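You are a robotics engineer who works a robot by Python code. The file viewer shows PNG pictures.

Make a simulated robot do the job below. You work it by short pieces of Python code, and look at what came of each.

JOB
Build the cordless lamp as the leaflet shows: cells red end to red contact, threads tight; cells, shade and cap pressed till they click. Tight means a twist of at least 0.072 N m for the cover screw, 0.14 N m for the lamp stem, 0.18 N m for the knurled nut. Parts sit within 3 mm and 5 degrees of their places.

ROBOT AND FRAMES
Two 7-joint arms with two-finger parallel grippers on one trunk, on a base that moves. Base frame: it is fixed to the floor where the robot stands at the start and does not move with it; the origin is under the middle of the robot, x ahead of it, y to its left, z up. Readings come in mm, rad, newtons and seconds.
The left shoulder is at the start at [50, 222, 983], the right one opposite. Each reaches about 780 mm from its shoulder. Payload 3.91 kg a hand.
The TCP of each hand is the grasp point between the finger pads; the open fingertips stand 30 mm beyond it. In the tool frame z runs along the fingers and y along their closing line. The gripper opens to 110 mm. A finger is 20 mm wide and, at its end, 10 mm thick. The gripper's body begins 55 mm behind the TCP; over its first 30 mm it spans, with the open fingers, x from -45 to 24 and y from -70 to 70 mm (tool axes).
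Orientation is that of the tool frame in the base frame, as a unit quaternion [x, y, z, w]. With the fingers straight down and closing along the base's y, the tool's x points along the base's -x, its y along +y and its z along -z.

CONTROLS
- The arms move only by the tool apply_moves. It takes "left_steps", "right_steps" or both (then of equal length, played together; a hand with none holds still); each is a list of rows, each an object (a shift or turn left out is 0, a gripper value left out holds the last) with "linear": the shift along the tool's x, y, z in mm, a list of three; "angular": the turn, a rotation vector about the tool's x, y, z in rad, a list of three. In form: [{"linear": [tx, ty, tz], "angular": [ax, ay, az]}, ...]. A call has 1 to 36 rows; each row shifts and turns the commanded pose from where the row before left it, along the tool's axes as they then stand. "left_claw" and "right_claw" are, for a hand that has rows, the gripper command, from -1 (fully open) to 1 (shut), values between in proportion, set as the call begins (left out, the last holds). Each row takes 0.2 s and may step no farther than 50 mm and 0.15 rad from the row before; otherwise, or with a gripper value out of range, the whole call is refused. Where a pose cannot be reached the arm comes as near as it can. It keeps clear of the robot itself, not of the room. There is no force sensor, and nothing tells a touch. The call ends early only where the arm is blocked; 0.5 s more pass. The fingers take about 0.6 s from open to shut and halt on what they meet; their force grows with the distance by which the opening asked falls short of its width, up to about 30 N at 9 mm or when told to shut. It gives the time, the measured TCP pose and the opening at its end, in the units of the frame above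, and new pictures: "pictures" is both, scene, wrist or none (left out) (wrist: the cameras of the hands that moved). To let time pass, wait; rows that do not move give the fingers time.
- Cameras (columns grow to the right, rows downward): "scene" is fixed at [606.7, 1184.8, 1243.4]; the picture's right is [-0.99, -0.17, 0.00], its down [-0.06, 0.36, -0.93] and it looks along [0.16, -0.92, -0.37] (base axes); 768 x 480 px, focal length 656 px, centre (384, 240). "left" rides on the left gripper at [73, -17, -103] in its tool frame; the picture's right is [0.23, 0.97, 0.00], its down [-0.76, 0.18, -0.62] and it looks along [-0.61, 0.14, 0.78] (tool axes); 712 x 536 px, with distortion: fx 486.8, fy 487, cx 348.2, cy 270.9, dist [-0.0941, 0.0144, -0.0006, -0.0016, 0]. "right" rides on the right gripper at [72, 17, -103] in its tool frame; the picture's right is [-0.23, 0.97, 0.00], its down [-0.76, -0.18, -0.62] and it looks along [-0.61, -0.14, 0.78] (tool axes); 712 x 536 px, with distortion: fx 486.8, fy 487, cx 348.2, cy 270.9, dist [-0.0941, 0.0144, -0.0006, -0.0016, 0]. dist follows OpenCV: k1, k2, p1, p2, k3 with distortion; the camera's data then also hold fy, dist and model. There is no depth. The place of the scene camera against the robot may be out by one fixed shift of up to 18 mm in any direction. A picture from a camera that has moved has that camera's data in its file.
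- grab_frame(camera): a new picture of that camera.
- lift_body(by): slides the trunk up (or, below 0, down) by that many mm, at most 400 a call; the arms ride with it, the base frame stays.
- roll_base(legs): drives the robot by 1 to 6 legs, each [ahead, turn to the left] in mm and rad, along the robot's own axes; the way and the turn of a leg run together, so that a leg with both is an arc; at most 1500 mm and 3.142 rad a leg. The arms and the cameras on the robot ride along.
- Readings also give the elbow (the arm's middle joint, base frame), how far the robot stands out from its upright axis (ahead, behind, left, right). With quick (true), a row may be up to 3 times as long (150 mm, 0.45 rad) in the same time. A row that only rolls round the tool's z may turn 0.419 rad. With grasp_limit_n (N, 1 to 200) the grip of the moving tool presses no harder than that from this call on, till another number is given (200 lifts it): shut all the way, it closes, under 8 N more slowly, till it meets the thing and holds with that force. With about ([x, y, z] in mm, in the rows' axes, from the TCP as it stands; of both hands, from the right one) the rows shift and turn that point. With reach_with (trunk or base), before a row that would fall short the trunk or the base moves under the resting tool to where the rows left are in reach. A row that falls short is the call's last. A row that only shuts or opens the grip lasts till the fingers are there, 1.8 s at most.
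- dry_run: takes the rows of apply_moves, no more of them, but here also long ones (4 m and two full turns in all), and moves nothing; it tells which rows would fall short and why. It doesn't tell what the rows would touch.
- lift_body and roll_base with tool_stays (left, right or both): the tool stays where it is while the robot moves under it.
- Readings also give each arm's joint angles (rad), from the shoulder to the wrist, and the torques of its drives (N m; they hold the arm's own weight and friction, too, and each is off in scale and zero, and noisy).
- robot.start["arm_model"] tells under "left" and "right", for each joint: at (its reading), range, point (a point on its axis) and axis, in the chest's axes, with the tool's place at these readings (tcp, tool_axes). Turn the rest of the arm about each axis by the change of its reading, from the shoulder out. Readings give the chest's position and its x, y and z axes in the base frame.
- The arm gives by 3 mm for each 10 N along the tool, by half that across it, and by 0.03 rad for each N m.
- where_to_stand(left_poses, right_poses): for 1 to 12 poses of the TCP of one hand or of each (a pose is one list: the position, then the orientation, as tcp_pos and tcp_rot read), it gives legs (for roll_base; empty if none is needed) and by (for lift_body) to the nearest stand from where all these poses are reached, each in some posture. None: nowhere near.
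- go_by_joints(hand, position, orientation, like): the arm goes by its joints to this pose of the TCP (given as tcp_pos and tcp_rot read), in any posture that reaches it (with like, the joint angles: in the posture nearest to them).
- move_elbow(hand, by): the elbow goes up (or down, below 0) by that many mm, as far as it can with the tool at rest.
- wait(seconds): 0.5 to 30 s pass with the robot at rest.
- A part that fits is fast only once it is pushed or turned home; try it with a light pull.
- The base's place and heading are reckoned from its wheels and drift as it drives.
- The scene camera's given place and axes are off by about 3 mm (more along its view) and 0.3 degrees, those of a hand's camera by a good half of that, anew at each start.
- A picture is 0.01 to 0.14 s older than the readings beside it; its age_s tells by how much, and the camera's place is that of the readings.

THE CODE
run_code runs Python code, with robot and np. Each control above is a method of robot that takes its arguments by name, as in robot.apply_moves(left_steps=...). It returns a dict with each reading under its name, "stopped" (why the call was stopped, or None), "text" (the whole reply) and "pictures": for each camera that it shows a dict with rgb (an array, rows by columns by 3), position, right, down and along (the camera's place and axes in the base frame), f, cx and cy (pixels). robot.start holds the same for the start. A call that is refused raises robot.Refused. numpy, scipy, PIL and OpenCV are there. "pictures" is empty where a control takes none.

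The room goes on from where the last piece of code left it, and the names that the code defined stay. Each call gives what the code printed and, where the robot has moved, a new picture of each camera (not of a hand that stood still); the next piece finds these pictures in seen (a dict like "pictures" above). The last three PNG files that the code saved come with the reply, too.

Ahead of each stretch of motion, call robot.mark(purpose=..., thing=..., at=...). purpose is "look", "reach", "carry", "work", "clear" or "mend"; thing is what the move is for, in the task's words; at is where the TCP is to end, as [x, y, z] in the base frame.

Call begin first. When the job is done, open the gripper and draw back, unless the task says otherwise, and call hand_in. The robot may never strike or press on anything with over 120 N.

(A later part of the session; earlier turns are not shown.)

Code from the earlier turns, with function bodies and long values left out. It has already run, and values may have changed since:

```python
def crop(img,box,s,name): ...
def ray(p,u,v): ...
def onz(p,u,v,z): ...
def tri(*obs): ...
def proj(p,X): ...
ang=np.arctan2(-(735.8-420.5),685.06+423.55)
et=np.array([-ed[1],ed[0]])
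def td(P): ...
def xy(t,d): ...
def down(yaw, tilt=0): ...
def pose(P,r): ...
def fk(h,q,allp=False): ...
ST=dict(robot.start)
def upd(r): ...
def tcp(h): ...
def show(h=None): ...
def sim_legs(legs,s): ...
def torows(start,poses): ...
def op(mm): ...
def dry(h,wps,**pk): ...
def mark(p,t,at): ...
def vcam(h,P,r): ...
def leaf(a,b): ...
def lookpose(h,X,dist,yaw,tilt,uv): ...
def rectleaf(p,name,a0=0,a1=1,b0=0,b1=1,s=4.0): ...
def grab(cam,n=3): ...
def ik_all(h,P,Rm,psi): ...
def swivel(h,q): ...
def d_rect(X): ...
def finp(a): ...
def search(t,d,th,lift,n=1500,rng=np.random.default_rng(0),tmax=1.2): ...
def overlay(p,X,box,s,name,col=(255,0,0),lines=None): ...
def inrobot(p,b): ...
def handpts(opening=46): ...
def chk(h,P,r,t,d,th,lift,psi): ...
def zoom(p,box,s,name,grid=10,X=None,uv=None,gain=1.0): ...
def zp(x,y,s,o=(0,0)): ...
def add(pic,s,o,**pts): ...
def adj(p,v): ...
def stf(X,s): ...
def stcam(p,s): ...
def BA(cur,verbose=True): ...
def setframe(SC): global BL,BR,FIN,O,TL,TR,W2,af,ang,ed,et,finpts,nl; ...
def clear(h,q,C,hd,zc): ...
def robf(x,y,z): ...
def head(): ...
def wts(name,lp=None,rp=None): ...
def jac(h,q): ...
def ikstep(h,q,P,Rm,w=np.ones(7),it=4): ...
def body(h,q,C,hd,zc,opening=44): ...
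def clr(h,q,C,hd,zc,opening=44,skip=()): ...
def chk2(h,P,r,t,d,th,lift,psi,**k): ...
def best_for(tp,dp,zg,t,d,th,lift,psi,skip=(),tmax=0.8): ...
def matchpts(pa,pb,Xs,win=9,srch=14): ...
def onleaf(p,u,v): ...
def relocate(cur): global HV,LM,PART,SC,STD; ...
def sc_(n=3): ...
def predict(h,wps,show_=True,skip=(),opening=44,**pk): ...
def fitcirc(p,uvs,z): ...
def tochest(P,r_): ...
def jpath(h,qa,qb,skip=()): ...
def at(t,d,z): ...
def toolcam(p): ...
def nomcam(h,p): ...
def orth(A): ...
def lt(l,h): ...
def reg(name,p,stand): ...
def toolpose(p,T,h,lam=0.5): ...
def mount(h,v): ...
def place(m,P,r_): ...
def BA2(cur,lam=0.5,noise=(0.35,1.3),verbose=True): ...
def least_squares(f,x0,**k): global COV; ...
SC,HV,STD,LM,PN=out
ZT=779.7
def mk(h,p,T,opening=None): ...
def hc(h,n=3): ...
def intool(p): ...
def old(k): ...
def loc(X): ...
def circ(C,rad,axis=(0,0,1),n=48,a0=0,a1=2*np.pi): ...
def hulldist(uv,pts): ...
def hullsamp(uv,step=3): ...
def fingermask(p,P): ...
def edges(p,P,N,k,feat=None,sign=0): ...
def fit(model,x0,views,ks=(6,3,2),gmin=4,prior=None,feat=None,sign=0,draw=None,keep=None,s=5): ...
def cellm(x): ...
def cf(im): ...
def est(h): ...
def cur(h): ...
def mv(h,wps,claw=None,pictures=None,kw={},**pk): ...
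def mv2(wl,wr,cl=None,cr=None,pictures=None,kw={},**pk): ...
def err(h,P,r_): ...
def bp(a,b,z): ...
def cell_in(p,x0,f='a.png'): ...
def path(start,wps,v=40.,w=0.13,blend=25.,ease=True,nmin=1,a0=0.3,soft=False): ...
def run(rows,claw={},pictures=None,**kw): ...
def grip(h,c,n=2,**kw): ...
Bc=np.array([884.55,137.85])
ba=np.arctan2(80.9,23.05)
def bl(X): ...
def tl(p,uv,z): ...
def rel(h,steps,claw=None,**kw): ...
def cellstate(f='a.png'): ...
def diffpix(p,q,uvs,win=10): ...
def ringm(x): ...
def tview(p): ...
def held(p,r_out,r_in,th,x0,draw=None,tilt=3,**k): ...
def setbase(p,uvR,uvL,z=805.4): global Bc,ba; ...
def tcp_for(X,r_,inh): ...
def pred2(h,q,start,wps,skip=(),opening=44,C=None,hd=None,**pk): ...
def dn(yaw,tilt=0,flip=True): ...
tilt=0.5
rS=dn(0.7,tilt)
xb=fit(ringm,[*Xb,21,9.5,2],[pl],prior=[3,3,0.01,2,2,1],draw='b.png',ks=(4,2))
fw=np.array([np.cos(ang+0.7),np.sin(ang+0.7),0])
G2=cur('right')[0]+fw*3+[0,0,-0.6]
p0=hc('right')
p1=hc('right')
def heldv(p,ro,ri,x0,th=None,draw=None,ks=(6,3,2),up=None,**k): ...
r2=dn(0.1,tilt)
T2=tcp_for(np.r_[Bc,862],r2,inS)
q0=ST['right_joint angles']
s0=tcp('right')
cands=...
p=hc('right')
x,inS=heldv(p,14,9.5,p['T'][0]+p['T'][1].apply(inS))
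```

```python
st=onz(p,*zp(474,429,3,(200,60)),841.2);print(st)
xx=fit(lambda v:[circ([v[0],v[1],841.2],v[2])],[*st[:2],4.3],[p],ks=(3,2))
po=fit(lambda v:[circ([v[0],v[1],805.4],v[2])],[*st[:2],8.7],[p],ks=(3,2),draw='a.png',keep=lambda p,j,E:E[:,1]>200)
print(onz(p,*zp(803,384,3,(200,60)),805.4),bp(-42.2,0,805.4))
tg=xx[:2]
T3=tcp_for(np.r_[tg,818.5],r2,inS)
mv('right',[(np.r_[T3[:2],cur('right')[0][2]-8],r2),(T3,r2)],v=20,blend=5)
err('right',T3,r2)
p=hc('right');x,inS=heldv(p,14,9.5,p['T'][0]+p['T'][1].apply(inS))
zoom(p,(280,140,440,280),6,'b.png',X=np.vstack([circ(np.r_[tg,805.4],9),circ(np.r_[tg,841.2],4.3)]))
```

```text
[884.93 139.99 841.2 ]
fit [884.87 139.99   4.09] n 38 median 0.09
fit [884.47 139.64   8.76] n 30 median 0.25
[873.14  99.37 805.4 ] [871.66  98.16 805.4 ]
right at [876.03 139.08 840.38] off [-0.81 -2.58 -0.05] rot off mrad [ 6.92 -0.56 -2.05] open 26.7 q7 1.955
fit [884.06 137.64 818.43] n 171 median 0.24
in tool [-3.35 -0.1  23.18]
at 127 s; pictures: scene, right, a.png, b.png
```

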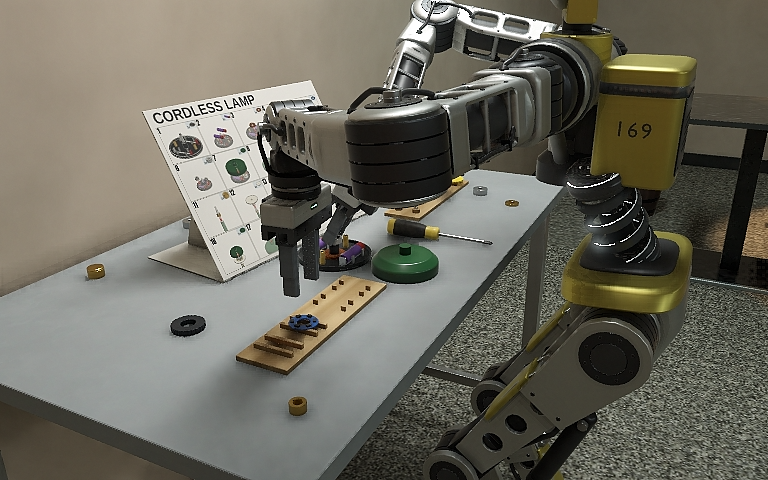

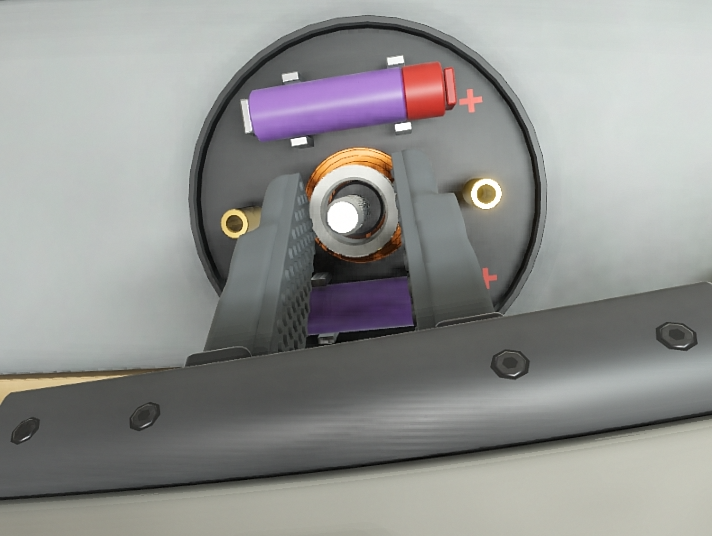

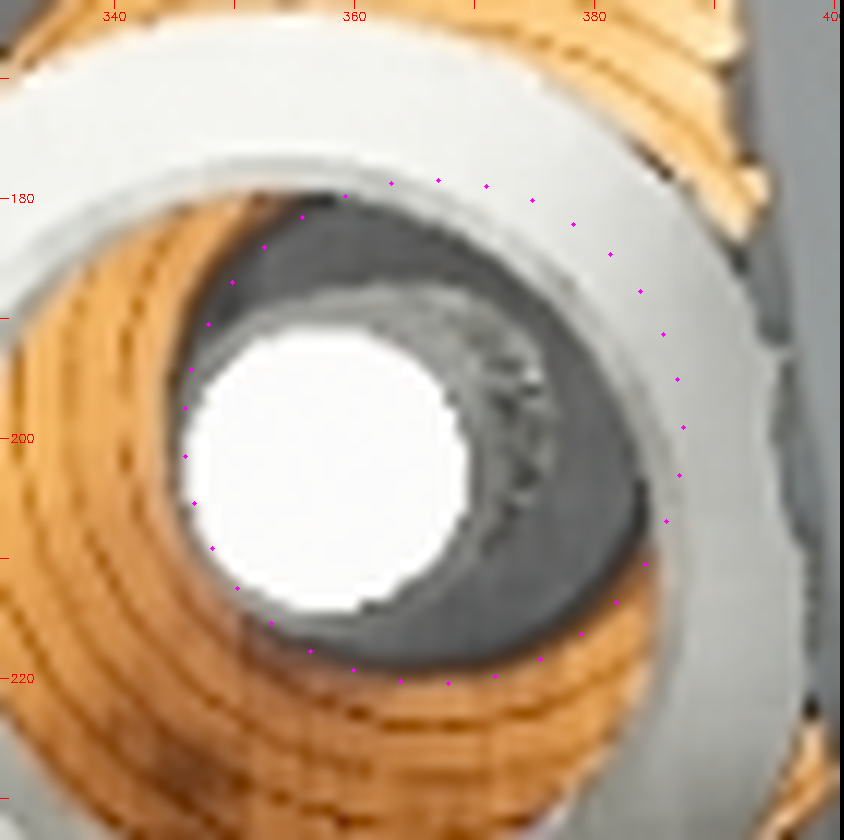

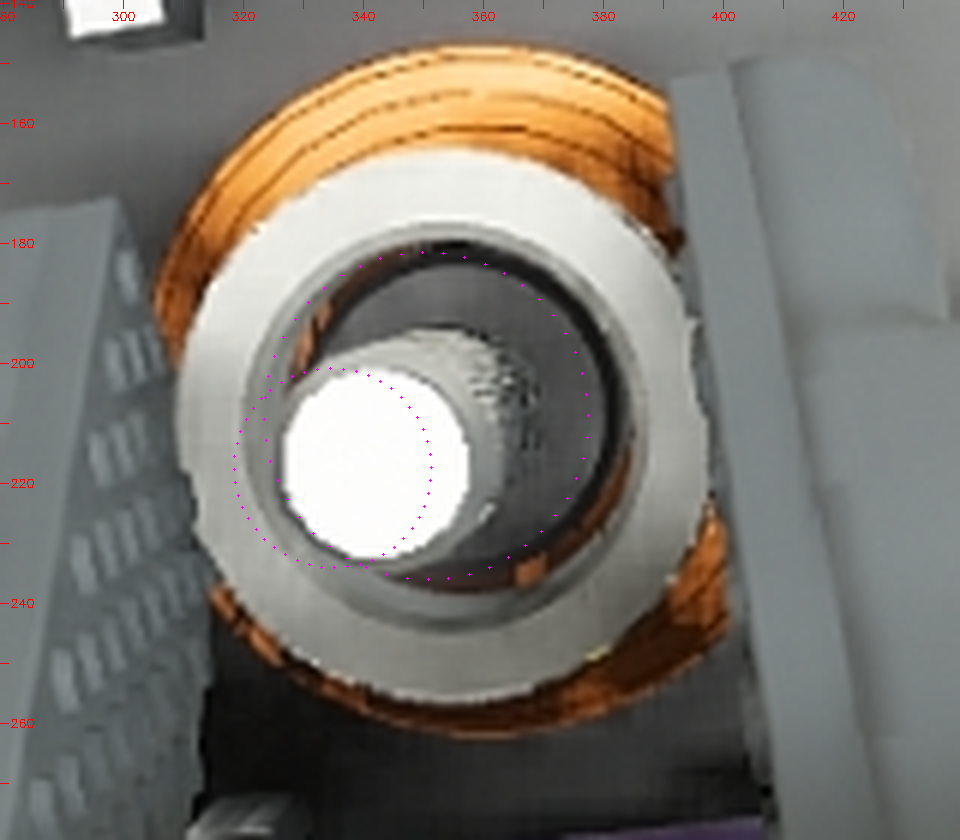

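```python
def wrel(h,dvs,claw=None,**kw):
    """relative shifts given in world axes"""
    r_=cur(h)[1];return rel(h,[r_.inv().apply(d) for d in dvs],claw,**kw)
xx=fit(lambda v:[circ([v[0],v[1],841.2],v[2])],[*onz(p,342,217,841.2)[:2],4.1],[p],ks=(3,2))
A=onz(p,235,222,805.4);B=onz(p,485,193,805.4)
A=fit(lambda v:[circ([v[0],v[1],805.4],v[2])],[*A[:2],3],[p],ks=(2,1.5));B=fit(lambda v:[circ([v[0],v[1],805.4],v[2])],[*B[:2],3],[p],ks=(2,1.5))
print(xx,(A+B)/2,np.linalg.norm(A[:2]-B[:2]))
d=(xx[:2]+(A+B)[:2]/2)/2-x[:2];print(d)
wrel('right',[[d[0],d[1],-1.5],[0,0,-3],[0,0,-4],[0,0,-5],[0,0,-4.5],[0,0,-2]])
p2=hc('right');x2,t2=heldv(p2,14,9.5,p2['T'][0]+p2['T'][1].apply(inS))
zoom(p2,(280,140,440,280),6,'b.png')
```

```text
fit [884.27 138.19   4.04] n 49 median 0.13
fit [896.21 178.94   3.06] n 15 median 0.09
fit [872.35  97.57   3.04] n 30 median 0.09
[884.27 138.19   4.04] [884.28 138.26   3.05] 84.7927448073097
[0.22 0.59]
fit [885.22 141.26 798.56] n 171 median 0.38
in tool [-4.02 -0.26 24.01]
at 129 s; pictures: scene, right, b.png
```

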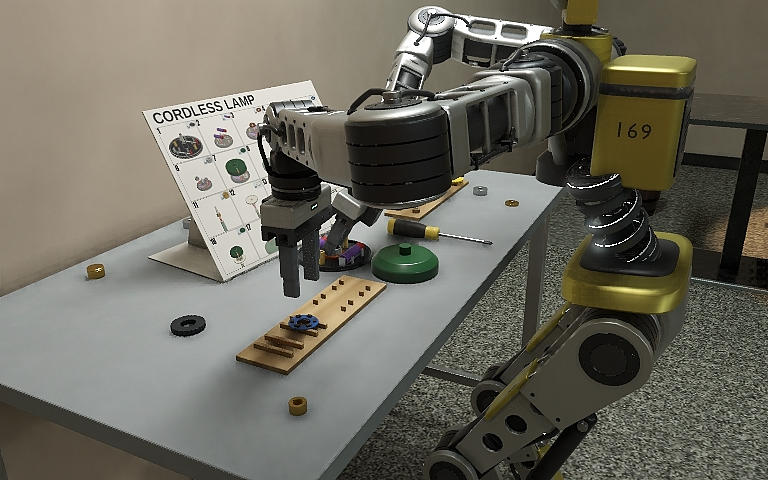

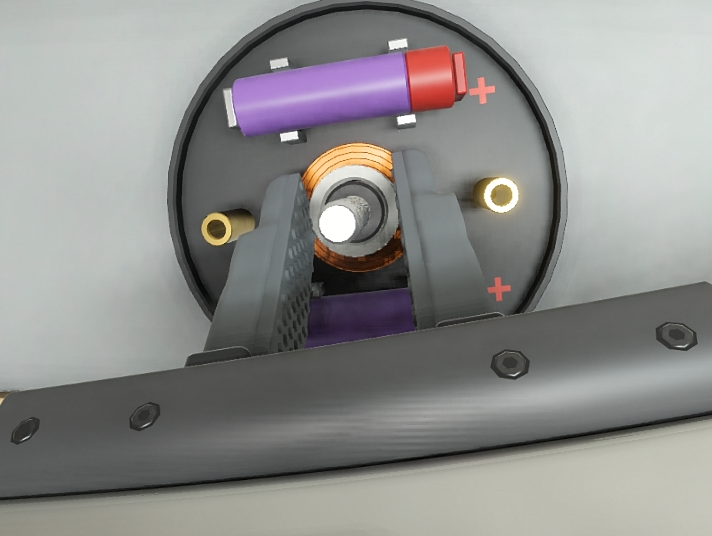

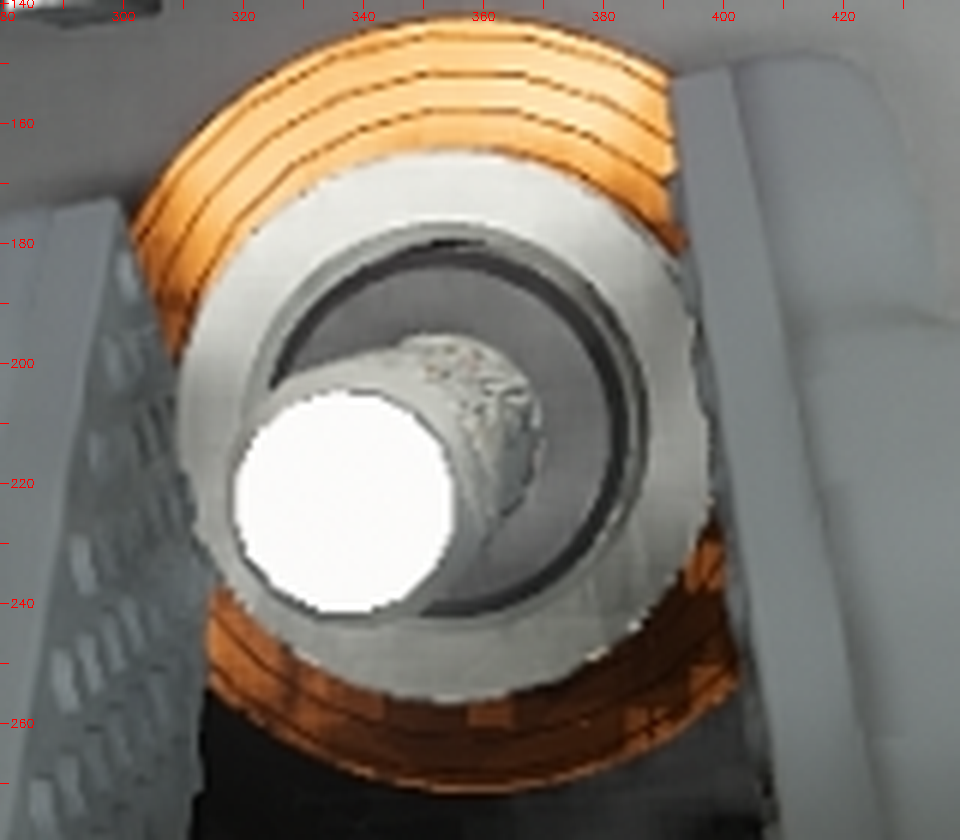

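```python
q0=ST['right_joint angles'];s0=tcp('right');w1=np.r_[LM['w1'][:2],ZT]
for yaw in (-0.4,0,0.4,0.8):
    rW=dn(yaw,0.45);G=w1+[0,0,6]-rW.apply([0,0,30]);H=G+[0,0,55]
    wp=[(s0[0]+[0,0,75],r2),(np.r_[xy(560,170),930],dn(0.1,0.45)),(np.r_[xy(340,130),920],rW),(H,rW),(G,rW)]
    q,w,e,mar=pred2('right',q0,s0,wp,skip=('base',));print(yaw,round(e),round(swivel('right',q),2),q,mar.min(),mar.argmin()+1,w)
    r3=dn(np.pi/2,0.45);G3=bp(42.2,0,792)-r3.apply([0,0,30])
    wp=[(H+[0,0,20],rW),(np.r_[xy(340,130),920],dn((yaw+0.8)/2,0.45)),(np.r_[xy(560,170),930],dn(1.2,0.45)),(G3+[0,0,80],r3),(G3,r3)]
    q,w,e,mar=pred2('right',q,(G,rW),wp);print('    ',round(e),round(swivel('right',q),2),q,mar.min(),mar.argmin()+1,w)
```

```text
-0.4 71 1.2 [ 0.82  1.72 -1.46  2.46 -2.53  1.02  1.5 ] 0.007978374606460115 4 {'leaf': 73, 'wall': 368, 'stem': 10, 'white': 19, 'shade': 42, 'cover': 243, 'nut': 164}
     76 1.81 [ 1.23  0.11 -1.53  1.5  -1.81  1.11 -0.23] 0.014757873315141445 4 {'leaf': 55, 'wall': 342, 'stem': -2, 'white': 33, 'shade': 36, 'cover': 243, 'nut': 171, 'base': 18}
0 85 1.13 [ 0.92  1.83 -1.57  2.4  -2.38  0.72  0.94] 0.000390466158700864 4 {'leaf': 73, 'wall': 368, 'stem': 8, 'white': 28, 'shade': 42, 'cover': 237, 'nut': 169}
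     70 1.81 [ 1.23  0.11 -1.53  1.5  -1.81  1.11 -0.23] 0.026480411078962707 4 {'leaf': 55, 'wall': 342, 'stem': -2, 'white': 43, 'shade': 36, 'cover': 245, 'nut': 172, 'base': 18}
0.4 79 1.1 [ 0.91  1.87 -1.54  2.29 -1.93  0.55  0.15] 0.0039587974960291206 4 {'leaf': 72, 'wall': 368, 'stem': 7, 'white': 38, 'shade': 42, 'cover': 240, 'nut': 166}
     53 1.81 [ 1.23  0.11 -1.53  1.5  -1.81  1.11 -0.23] 0.0045493972597761 4 {'leaf': 55, 'wall': 342, 'stem': -2, 'white': 51, 'shade': 36, 'cover': 262, 'nut': 185, 'base': 18}
0.8 61 1.14 [ 0.98  1.84 -1.55  2.15 -1.44  0.64 -0.66] 0.023662049240599003 4 {'leaf': 72, 'wall': 368, 'stem': 20, 'white': 45, 'shade': 42, 'cover': 263, 'nut': 180}
     40 1.8 [ 1.23  0.11 -1.53  1.5  -1.81  1.11 -0.23] 0.006537862212579348 4 {'leaf': 55, 'wall': 342, 'stem': -2, 'white': 54, 'shade': 36, 'cover': 272, 'nut': 195, 'base': 18}
at 129 s; pictures: none, as the robot has not moved
```

```python
for tl_ in (0.2,0.35,0.45):
  for dd in (165,180):
    rW=dn(np.pi/2,tl_);G=w1+[0,0,6]-rW.apply([0,0,30]);H=G+[0,0,50]
    wp=[(s0[0]+[0,0,75],r2),(np.r_[xy(600,230),905],dn(0.9,0.35)),(np.r_[xy(480,dd),900],rW),(np.r_[xy(260,dd-10),890],rW),(H,rW),(G,rW)]
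    q,w,e,mar=pred2('right',q0,s0,wp,skip=('base',));print(tl_,dd,round(e),round(swivel('right',q),2),q,mar.min().round(2),mar.argmin()+1,w)
    r3=dn(np.pi/2,tl_);G3=bp(42.2,0,792)-r3.apply([0,0,30])
    wp=[(H+[0,0,20],rW),(np.r_[xy(260,dd-10),890],rW),(np.r_[xy(480,dd),900],rW),(np.r_[xy(660,240),900],r3),(G3+[0,0,60],r3),(G3,r3)]
    q,w,e,mar=pred2('right',q,(G,rW),wp,opening=30);print('    ',round(e),round(swivel('right',q),2),q,mar.min().round(2),mar.argmin()+1,w)
```

```text
0.2 165 0 1.44 [ 2.11  1.67 -2.44  2.06 -1.59  1.23 -1.2 ] 0.12 4 {'leaf': 73, 'wall': 368, 'stem': 33, 'white': 28, 'shade': 42, 'cover': 246, 'nut': 196}
     0 1.15 [ 1.66 -0.14 -2.01  1.34 -1.32  0.96 -0.19] 0.12 4 {'leaf': 62, 'wall': 342, 'stem': 33, 'white': 38, 'shade': 46, 'cover': 250, 'nut': 203, 'base': 19}
0.2 180 0 1.43 [ 2.08  1.67 -2.41  2.06 -1.58  1.23 -1.2 ] 0.16 3 {'leaf': 73, 'wall': 368, 'stem': 18, 'white': 23, 'shade': 43, 'cover': 246, 'nut': 182}
     0 1.15 [ 1.66 -0.14 -2.01  1.34 -1.32  0.96 -0.19] 0.18 4 {'leaf': 62, 'wall': 342, 'stem': 18, 'white': 30, 'shade': 46, 'cover': 250, 'nut': 189, 'base': 20}
0.35 165 0 1.42 [ 2.05  1.7  -2.39  1.97 -1.4   1.2  -1.38] 0.13 4 {'leaf': 73, 'wall': 368, 'stem': 32, 'white': 29, 'shade': 42, 'cover': 247, 'nut': 196}
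     0 1.17 [ 1.65 -0.03 -2.01  1.44 -1.35  0.8  -0.2 ] 0.13 4 {'leaf': 62, 'wall': 342, 'stem': 32, 'white': 38, 'shade': 41, 'cover': 251, 'nut': 203, 'base': 19}
0.35 180 0 1.41 [ 2.01  1.7  -2.35  1.97 -1.4   1.19 -1.38] 0.19 4 {'leaf': 73, 'wall': 368, 'stem': 17, 'white': 22, 'shade': 43, 'cover': 247, 'nut': 182}
     0 1.18 [ 1.64 -0.03 -2.01  1.44 -1.36  0.8  -0.2 ] 0.19 4 {'leaf': 62, 'wall': 342, 'stem': 17, 'white': 29, 'shade': 41, 'cover': 251, 'nut': 189, 'base': 19}
0.45 165 0 1.39 [ 2.01  1.7  -2.37  1.9  -1.27  1.18 -1.5 ] 0.14 4 {'leaf': 72, 'wall': 368, 'stem': 32, 'white': 29, 'shade': 42, 'cover': 247, 'nut': 197}
     0 1.19 [ 1.63  0.03 -2.02  1.5  -1.37  0.69 -0.22] 0.14 4 {'leaf': 59, 'wall': 342, 'stem': 31, 'white': 38, 'shade': 36, 'cover': 251, 'nut': 203, 'base': 18}
0.45 180 0 1.38 [ 1.96  1.69 -2.33  1.9  -1.26  1.17 -1.51] 0.19 4 {'leaf': 72, 'wall': 368, 'stem': 17, 'white': 22, 'shade': 42, 'cover': 247, 'nut': 183}
     0 1.2 [ 1.63  0.03 -2.01  1.5  -1.37  0.69 -0.22] 0.19 4 {'leaf': 59, 'wall': 342, 'stem': 16, 'white': 29, 'shade': 36, 'cover': 250, 'nut': 189, 'base': 18}
at 129 s; pictures: none, as the robot has not moved
```

```python
mark('clear','white spacer ring',s0[0]+[0,0,75])
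grip('right',op(40),n=1)
p3=hc('right');zoom(p3,(280,140,440,280),5,'b.png')
rW=dn(np.pi/2,0.35);GW=w1+[0,0,5]-rW.apply([0,0,30]);HW=GW+[0,0,45]
s0=cur('right')
wr=[(s0[0]+[0,0,78],r2),(np.r_[xy(600,230),908],dn(0.9,0.35)),(np.r_[xy(480,165),900],rW),(np.r_[xy(250,155),890],rW),(HW,rW)]
rB=down(ang+0.05);GB=np.r_[xb[:2],819.0]
wl=[(GB+[0,0,25],rB),(GB,rB)]
predict('left',wl);dry('right',wr)
mark('reach','blue ring',GB)
sl,sr=cur('left'),cur('right');Rr=torows(sr,path(sr,wr));Rl=torows(sl,path(sl,wl,v=12,blend=8))
n=len(Rr);Rl=[{}]*(n-len(Rl))+Rl;print(n)
run({'left':Rl,'right':Rr},{'left':op(54),'right':None})
err('left',GB,rB);err('right',HW,rW);show()
pl=hc('left');pr=hc('right')
x,t=heldv(pl,21.2,9.6,[*xb[:2],795],draw='a.png')
```

```text
opening 40.7
q end [ 1.36  1.53 -1.72  2.22  1.34 -1.29  0.79] min [ 1.36  1.53 -1.72  2.22  1.34 -1.45  0.78] max [ 1.46  1.56 -1.63  2.27  1.46 -1.29  0.81] err 0.0 swivel 1.4 {'leaf': 193, 'wall': 453, 'stem': 528, 'white': 571, 'shade': 149, 'cover': 664, 'nut': 580, 'base': 207}
every row is in reach
23
left at [862.71 412.26 818.33] off [-1.41 -0.1  -0.67] rot off mrad [-3.78 -3.27  6.64] open 53.8 q7 0.794
right at [ 633.65 -286.75  856.9 ] off [-0.48 -0.06 -0.98] rot off mrad [-1.88 -4.88  2.53] open 40.7 q7 -1.349
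left [863.  411.9 818.6] td [926.71 166.  ] z-axis [0.004, -0.002, -1.0] open 53.8 q [1.333, 1.527, -1.709, 2.218, 1.328, -1.276, 0.794] elbow [704.6, 639.8, 1096.0]
right [ 633.5 -286.5  856.7] td [191.61 158.22] z-axis [0.108, 0.326, -0.939] open 40.7 q [1.918, 1.73, -2.122, 2.014, -1.365, 1.311, -1.349] elbow [326.9, -328.8, 1082.4]
base [464.4, 173.4, -0.32] chest [469.5, 173.3, 1106.2] t 134.2
fit [862.97 411.95 796.5 ] n 304 median 0.34
in tool [-0.23 -0.17 21.83]
at 134 s; pictures: scene, right, left, b.png, a.png
```

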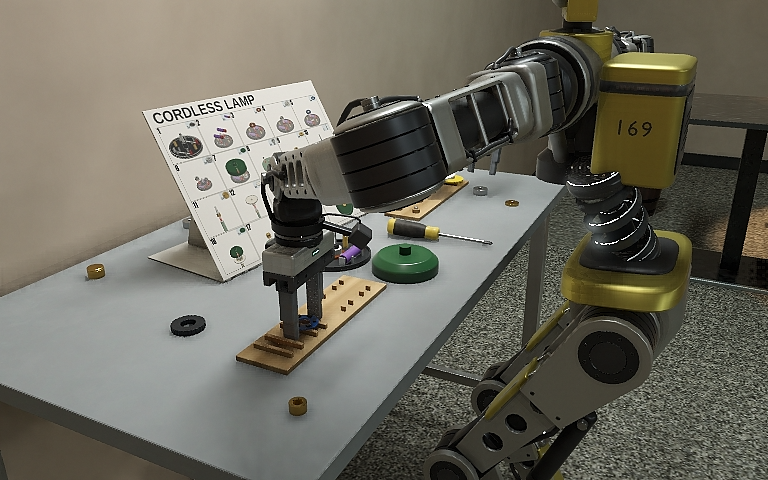

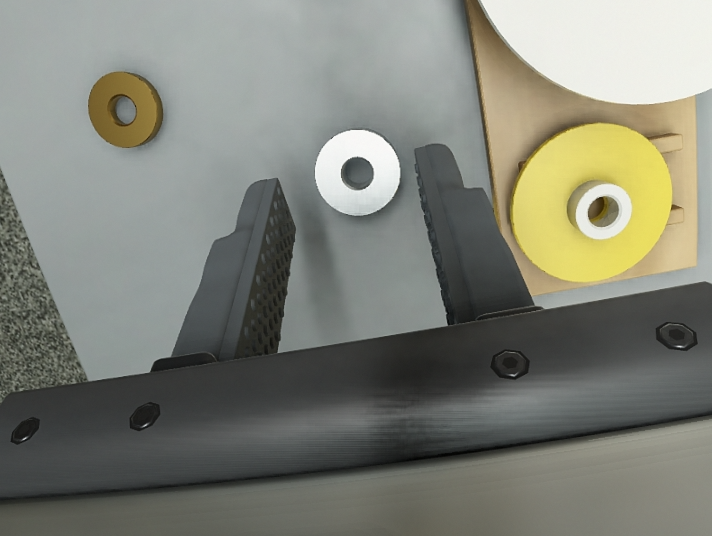

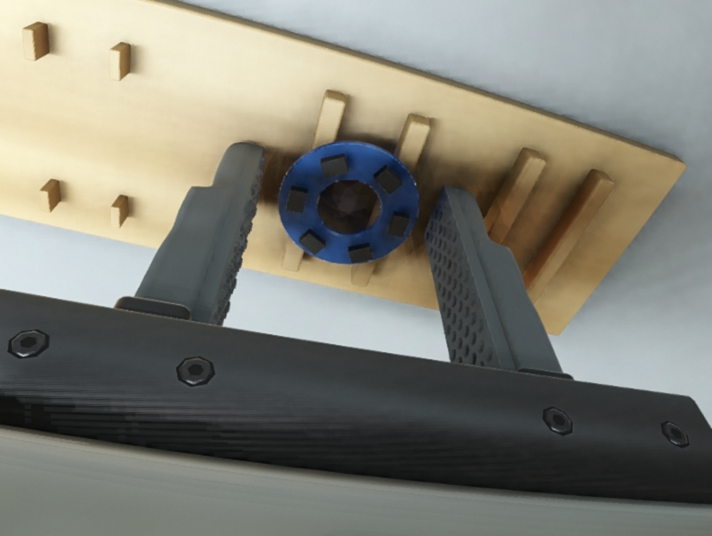

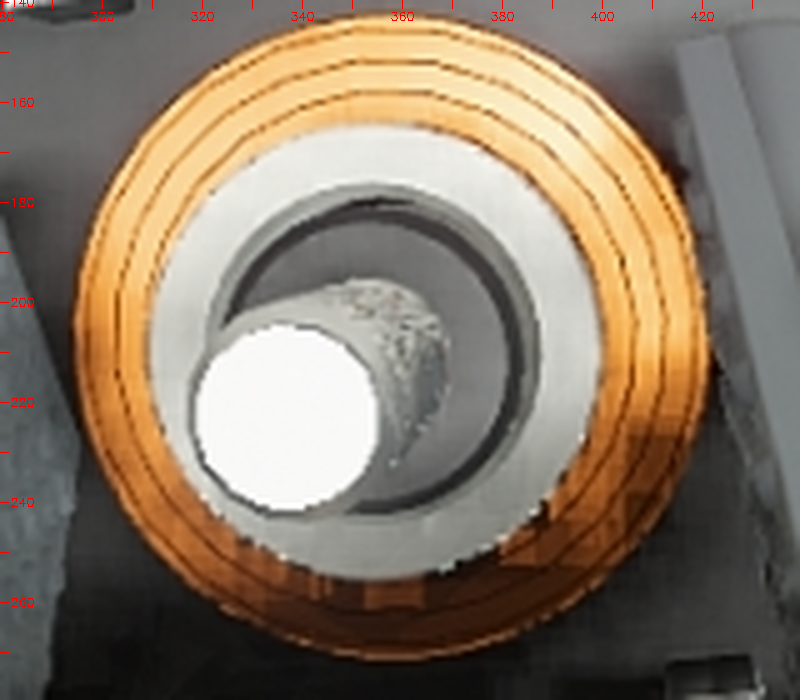

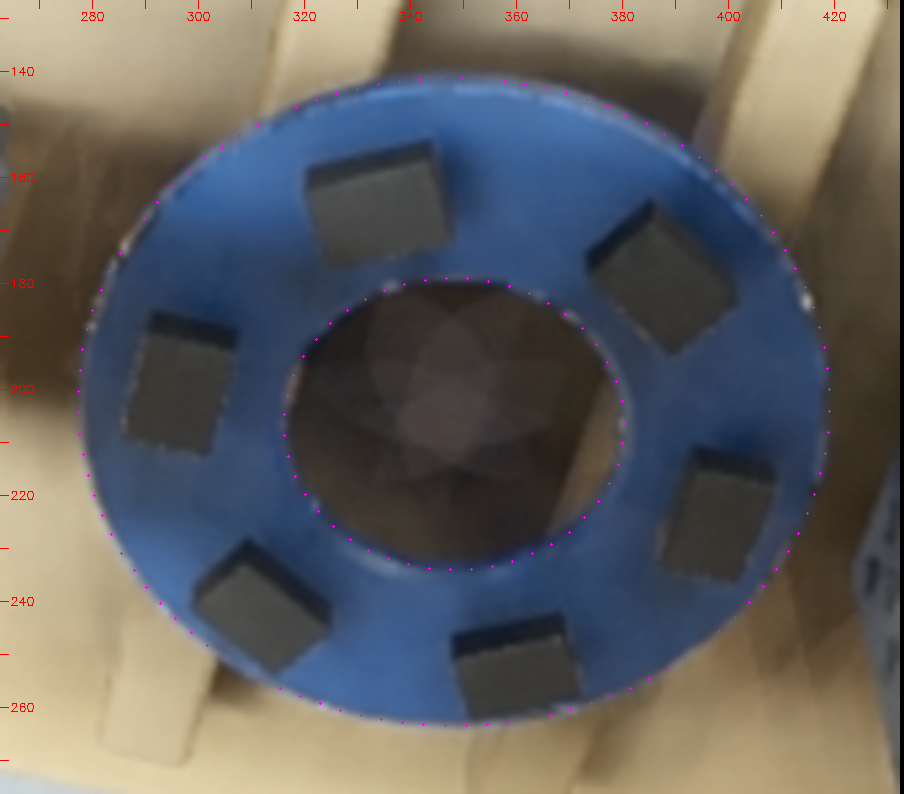

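```python
prW=pr
xw=fit(lambda v:[circ(v[:3],v[3])],[*onz(pr,357,172,794),15],[pr],prior=[3,3,0.01,2],ks=(4,2),draw='b.png');print(td(xw),LM['w1'])
for z in (790,794,798):print(z,onz(pr,357.5,172,z))
grip('left',1,n=3)
p0=hc('left')
mark('carry','blue ring',GB+[0,0,60])
mv('left',[(GB+[0,0,60],rB)],soft=True)
p1=hc('left');print(ST['left_opening'],diffpix(p0,p1,[(333,165),(298,198),(388,178)],win=10))
xh=held(p1,21.1,9.6,1.5,[0,0,21.5,0,0],draw='a.png')
```

```text
fit [ 636.98 -276.26  794.     16.22] n 139 median 0.12
[202.42 158.45] [ 637.23 -276.88  794.11]
790 [ 636.95 -276.35  790.  ]
794 [ 637.41 -276.    794.  ]
798 [ 637.86 -275.64  798.  ]
opening 40.7
40.7 [(0.1, 0.0, 0.96), (-0.0, -0.0, 0.98), (0.0, -0.0, 0.94)]
fit [-1.16  0.18 22.65 -1.05  1.47] n 249 median 0.31
at 137 s; pictures: scene, left, b.png, a.png
```

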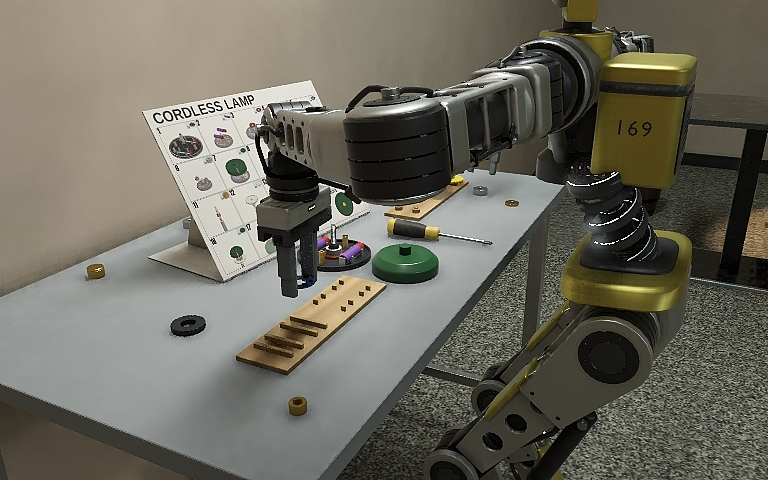

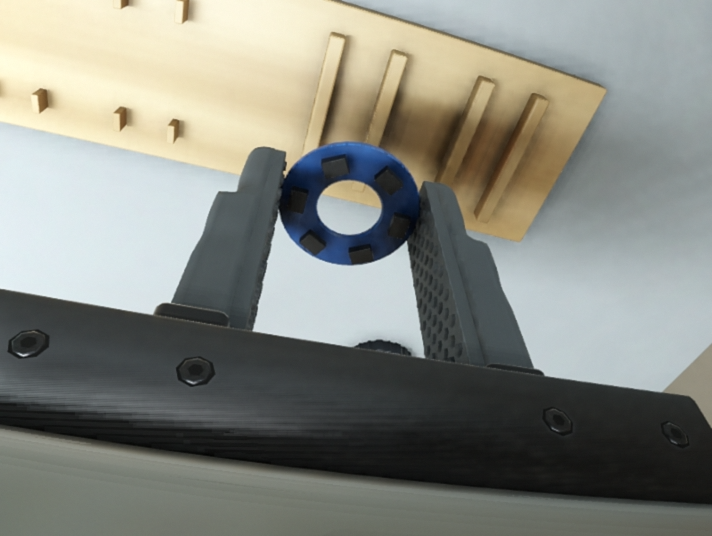

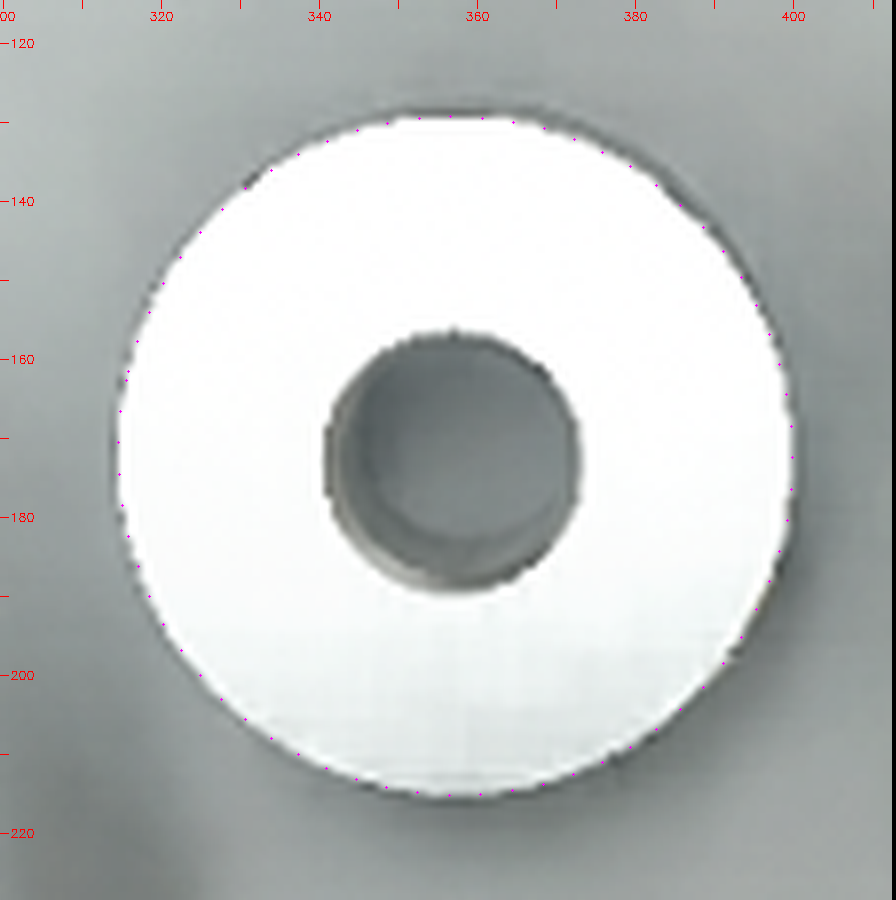

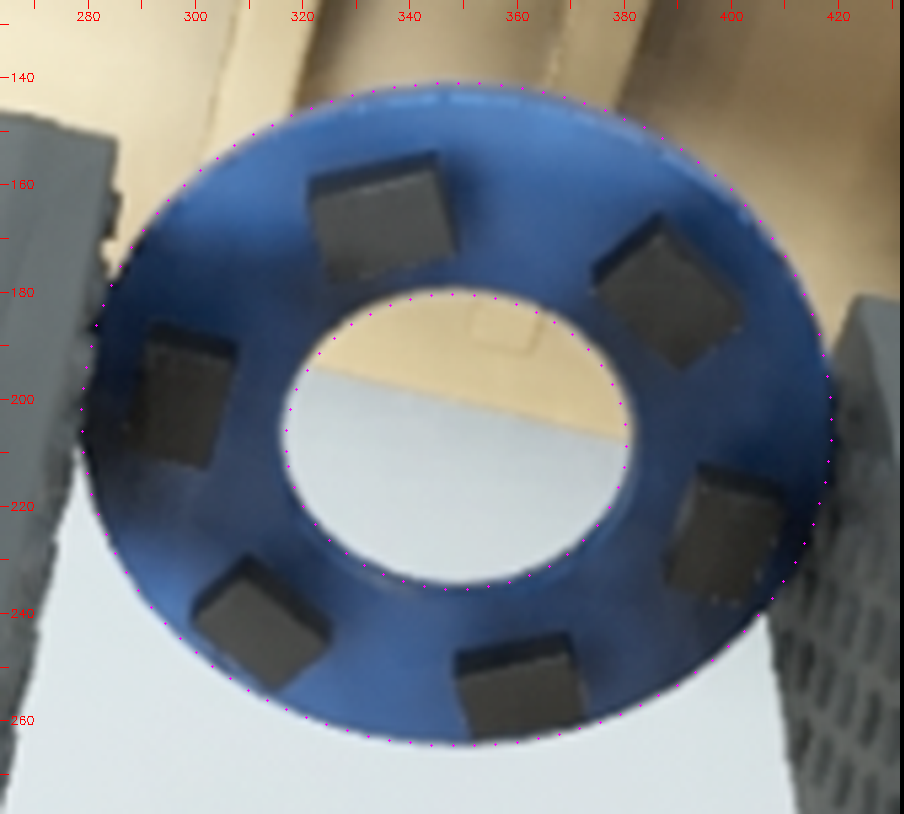

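```python
Bc=np.array([884.2,139.1]);inB=np.array([-0.6,0.1,22.4]);rB2=down(ba-np.pi/2)
TB=tcp_for(np.r_[Bc,852],rB2,inB)
wl=[(np.r_[xy(760,240),890],rB2),(TB,rB2)]
fw=np.r_[et,0];w1=np.r_[xw[:2],ZT];GW=w1+fw*3+[0,0,1.5+10*np.sin(0.35)]-rW.apply([0,0,30])
wr=[(GW+[0,0,20]-fw*1,rW),(GW,rW)]
predict('left',wl,skip=('base',))
mark('carry','blue ring',TB)
mv2(wl,wr,None,op(47),blend=15)
err('left',TB,rB2);err('right',GW,rW)
pl=hc('left');pr=hc('right')
x,t=heldv(pr,16.2,0,[*xw[:2],794])
zoom(pl,(200,60,520,340),3,'a.png',X=[bp(0,0,841.2),bp(0,0,805.4),bp(42.2,0,805.4),bp(-42.2,0,805.4)])
```

```text
q end [ 1.45  0.58 -1.57  1.88  1.46 -1.54  1.34] min [ 1.43  0.58 -1.57  1.88  1.46 -1.55  0.81] max [ 1.47  1.52 -1.55  2.27  1.49 -1.47  1.34] err 0.0 swivel 1.61 {'leaf': 91, 'wall': 354, 'stem': 269, 'white': 325, 'shade': 60, 'cover': 402, 'nut': 329}
left at [882.4  137.47 874.4 ] off [-1.2 -1.7  0. ] rot off mrad [-4.88  3.04 -4.21] open 40.7 q7 1.337
right at [ 634.6  -283.51  811.77] off [-0.19 -0.29 -1.04] rot off mrad [ 3.11  2.18 -3.42] open 46.5 q7 -1.377
fit [ 637.65 -276.    794.1 ] n 176 median 0.12
in tool [ 1.49  0.67 19.37]
at 139 s; pictures: scene, right, left, a.png
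```

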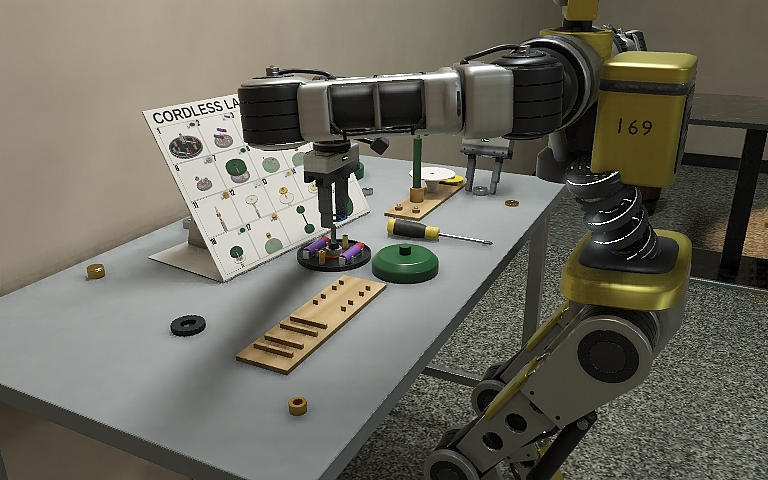

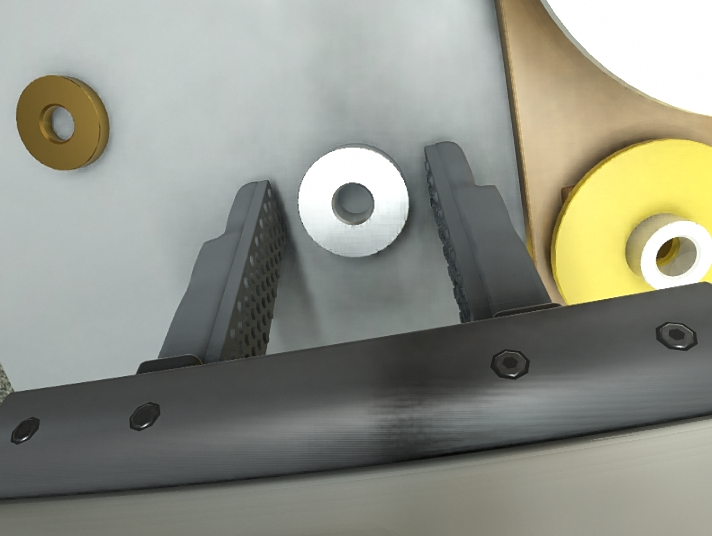

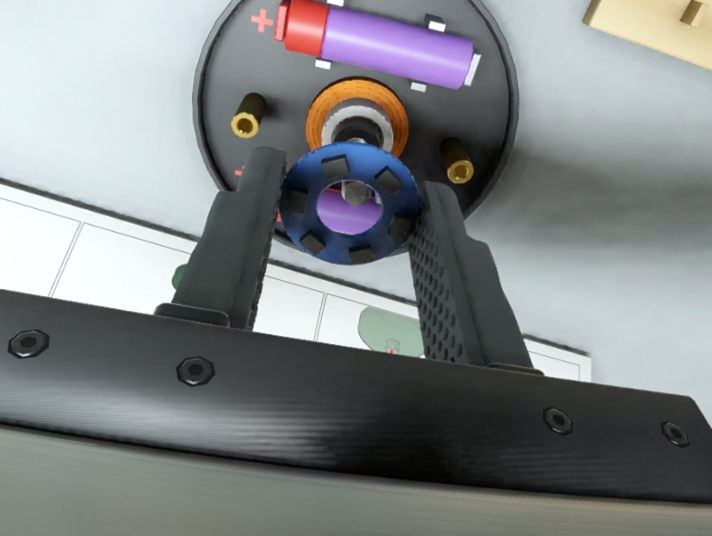

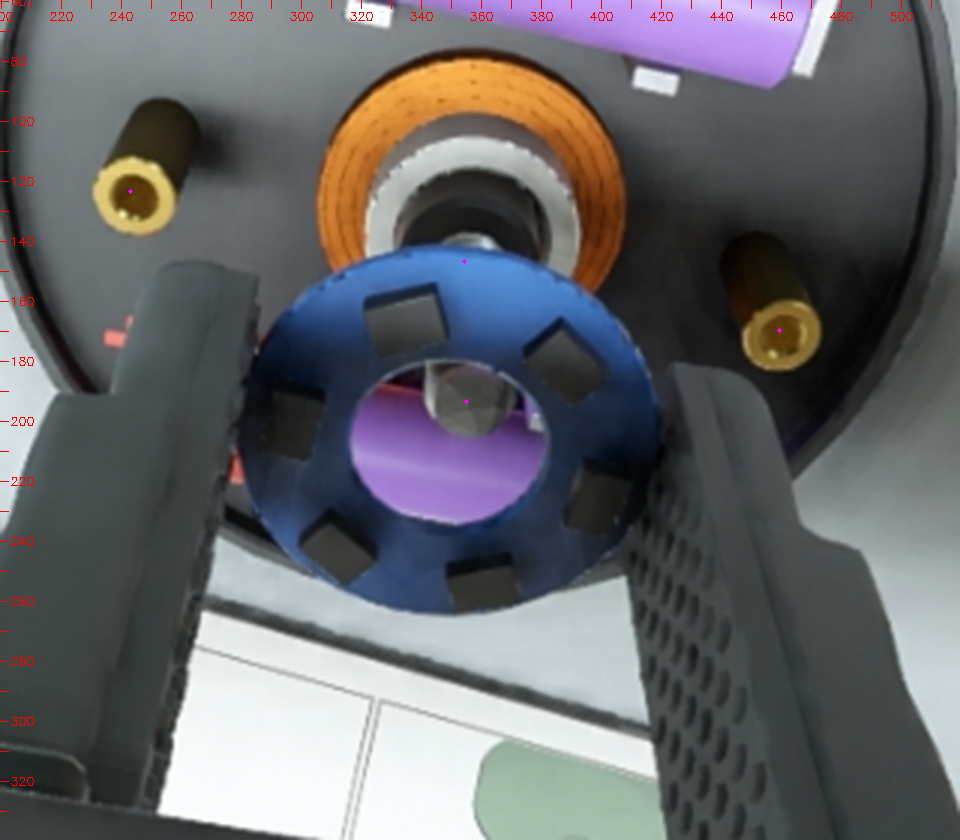

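```python
def posts(p,uvA,uvB,z=805.4,r=4.9):
    A=onz(p,*uvA,z);B=onz(p,*uvB,z);return A,B
A=onz(pl,*zp(135,196,3,(200,60)),805.4);B=onz(pl,*zp(781,335,3,(200,60)),805.4);c=(A+B)/2;print(c,np.linalg.norm(A-B),onz(pl,*zp(470,402,3,(200,60)),841.2))
P,r_=pl['T'];ring=P+r_.apply(inB);d=c-ring;print(d)
dz=809.8-ring[2]
wrel('left',[[d[0],d[1],-3],[0,0,-8],[0,0,-14],[0,0,dz+25+4],[0,0,-4]])
pl=hc('left')
zoom(pl,(190,100,520,320),3,'a.png',X=[bp(0,0,841.2),bp(0,0,805.4),bp(42.2,0,805.4),bp(-42.2,0,805.4)])
print(pl['T'][0])
```

```text
[884.94 139.54 805.4 ] 84.27039742892404 [884.3  139.54 841.2 ]
[  2.     2.26 -46.6 ]
[884.61 142.07 832.23]
at 141 s; pictures: scene, left, a.png
```

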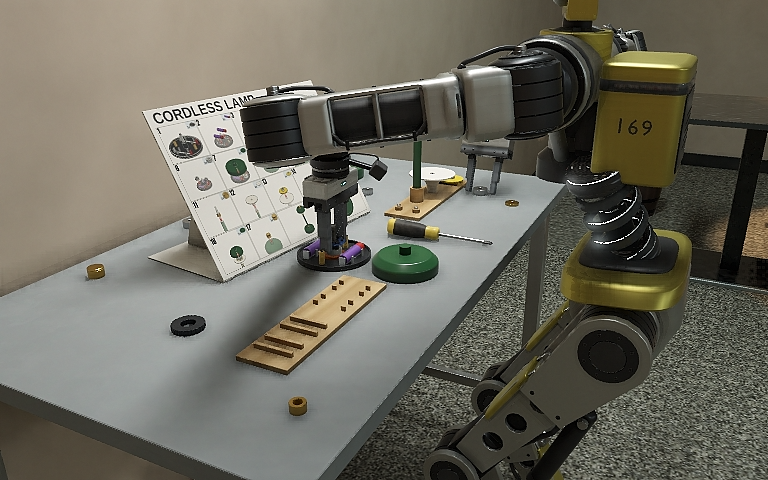

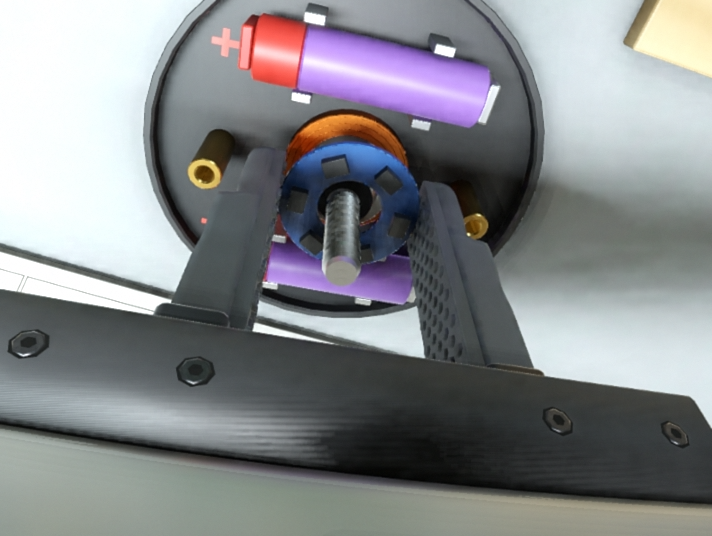

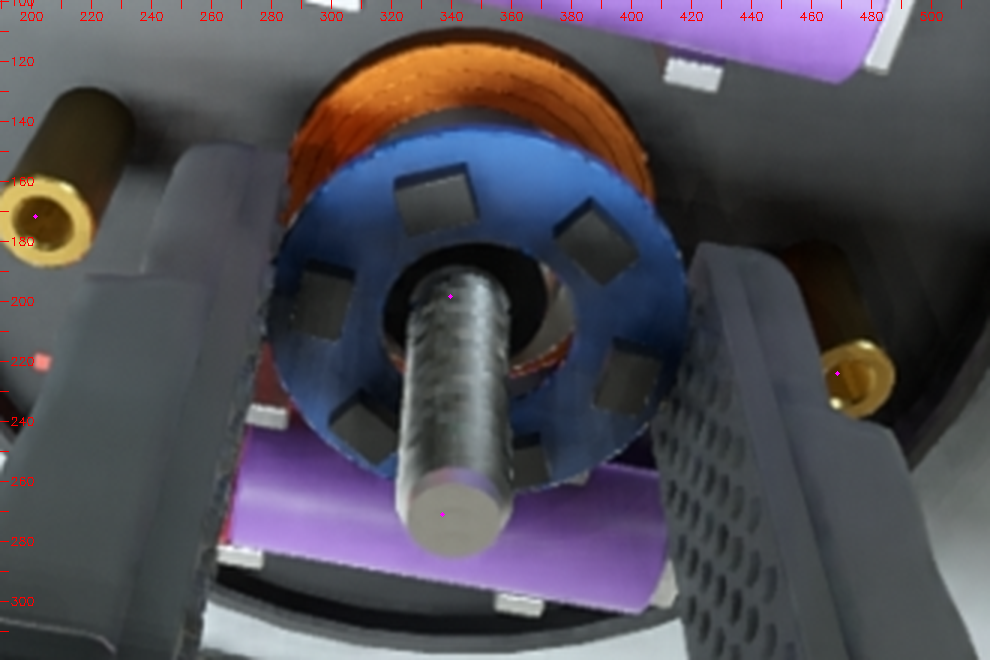

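```python
SP=42.25
def basefit(p,R_=None,L_=None,S_=None,zs=1.0):
    """base pose (x,y,dz,yaw) as this picture's camera pose sees it"""
    def res(v):
        u=np.array([np.cos(v[3]),np.sin(v[3]),0]);c=np.r_[v[:2],805.4+v[2]];e=[]
        for uv,X in((R_,c-SP*u),(L_,c+SP*u),(S_,c+[0,0,35.8])):
            if uv is not None:e+=list((proj(p,X)[0]-uv)/0.5)
        return np.r_[e,v[2]/zs,(v[3]-ba)/0.03]
    s=least_squares(res,np.r_[Bc,0,ba]);print('base',s.x,'res',s.fun.round(1));return s.x
o=(190,100);v=basefit(pl,zp(44,222,3,o),zp(853,378,3,o),zp(456,517,3,o))
xh=held(pl,21.1,9.6,1.5,[*inB,0,0],keep=lambda p,j,E:(np.abs(E[:,0]-342)>24)|(E[:,1]<184))
P,r_=pl['T'];ring=P+r_.apply(inB);print(ring,v[:2]-ring[:2],r_.inv().apply(np.r_[v[:2]-ring[:2],0]),'above post',ring[2]-805.4-v[2])
```

```text
base [884.27 140.33   0.73   1.29] res [ 0.4 -0.9 -1.1 -1.5  0.5  1.8  0.7  0.2]
fit [-0.37  0.11 20.51  3.03  0.27] n 172 median 0.51
[885.13 141.88 809.83] [-0.86 -1.54] [ 0.39 -1.72  0.01] above post 3.6933929906262994
at 141 s; pictures: none, as the robot has not moved
```

```python
p0=pl
rel('left',[[0.2,-1.7,0.5],[0,0,1.5],[0,0,2],[0,0,2.5],[0,0,2],[0,0,1]])
pl=hc('left');print(diffpix(p0,pl,[(333,165),(298,198),(388,178),(398,225)],win=10))
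zoom(pl,(170,100,520,330),3,'a.png')
print(pl['T'][0])
```

```text
[(0.1, 0.0, 0.98), (0.9, 0.3, 0.89), (-0.1, -0.0, 0.98), (0.2, 0.0, 0.86)]
[884.12 139.71 824.05]
at 142 s; pictures: scene, left, a.png
```

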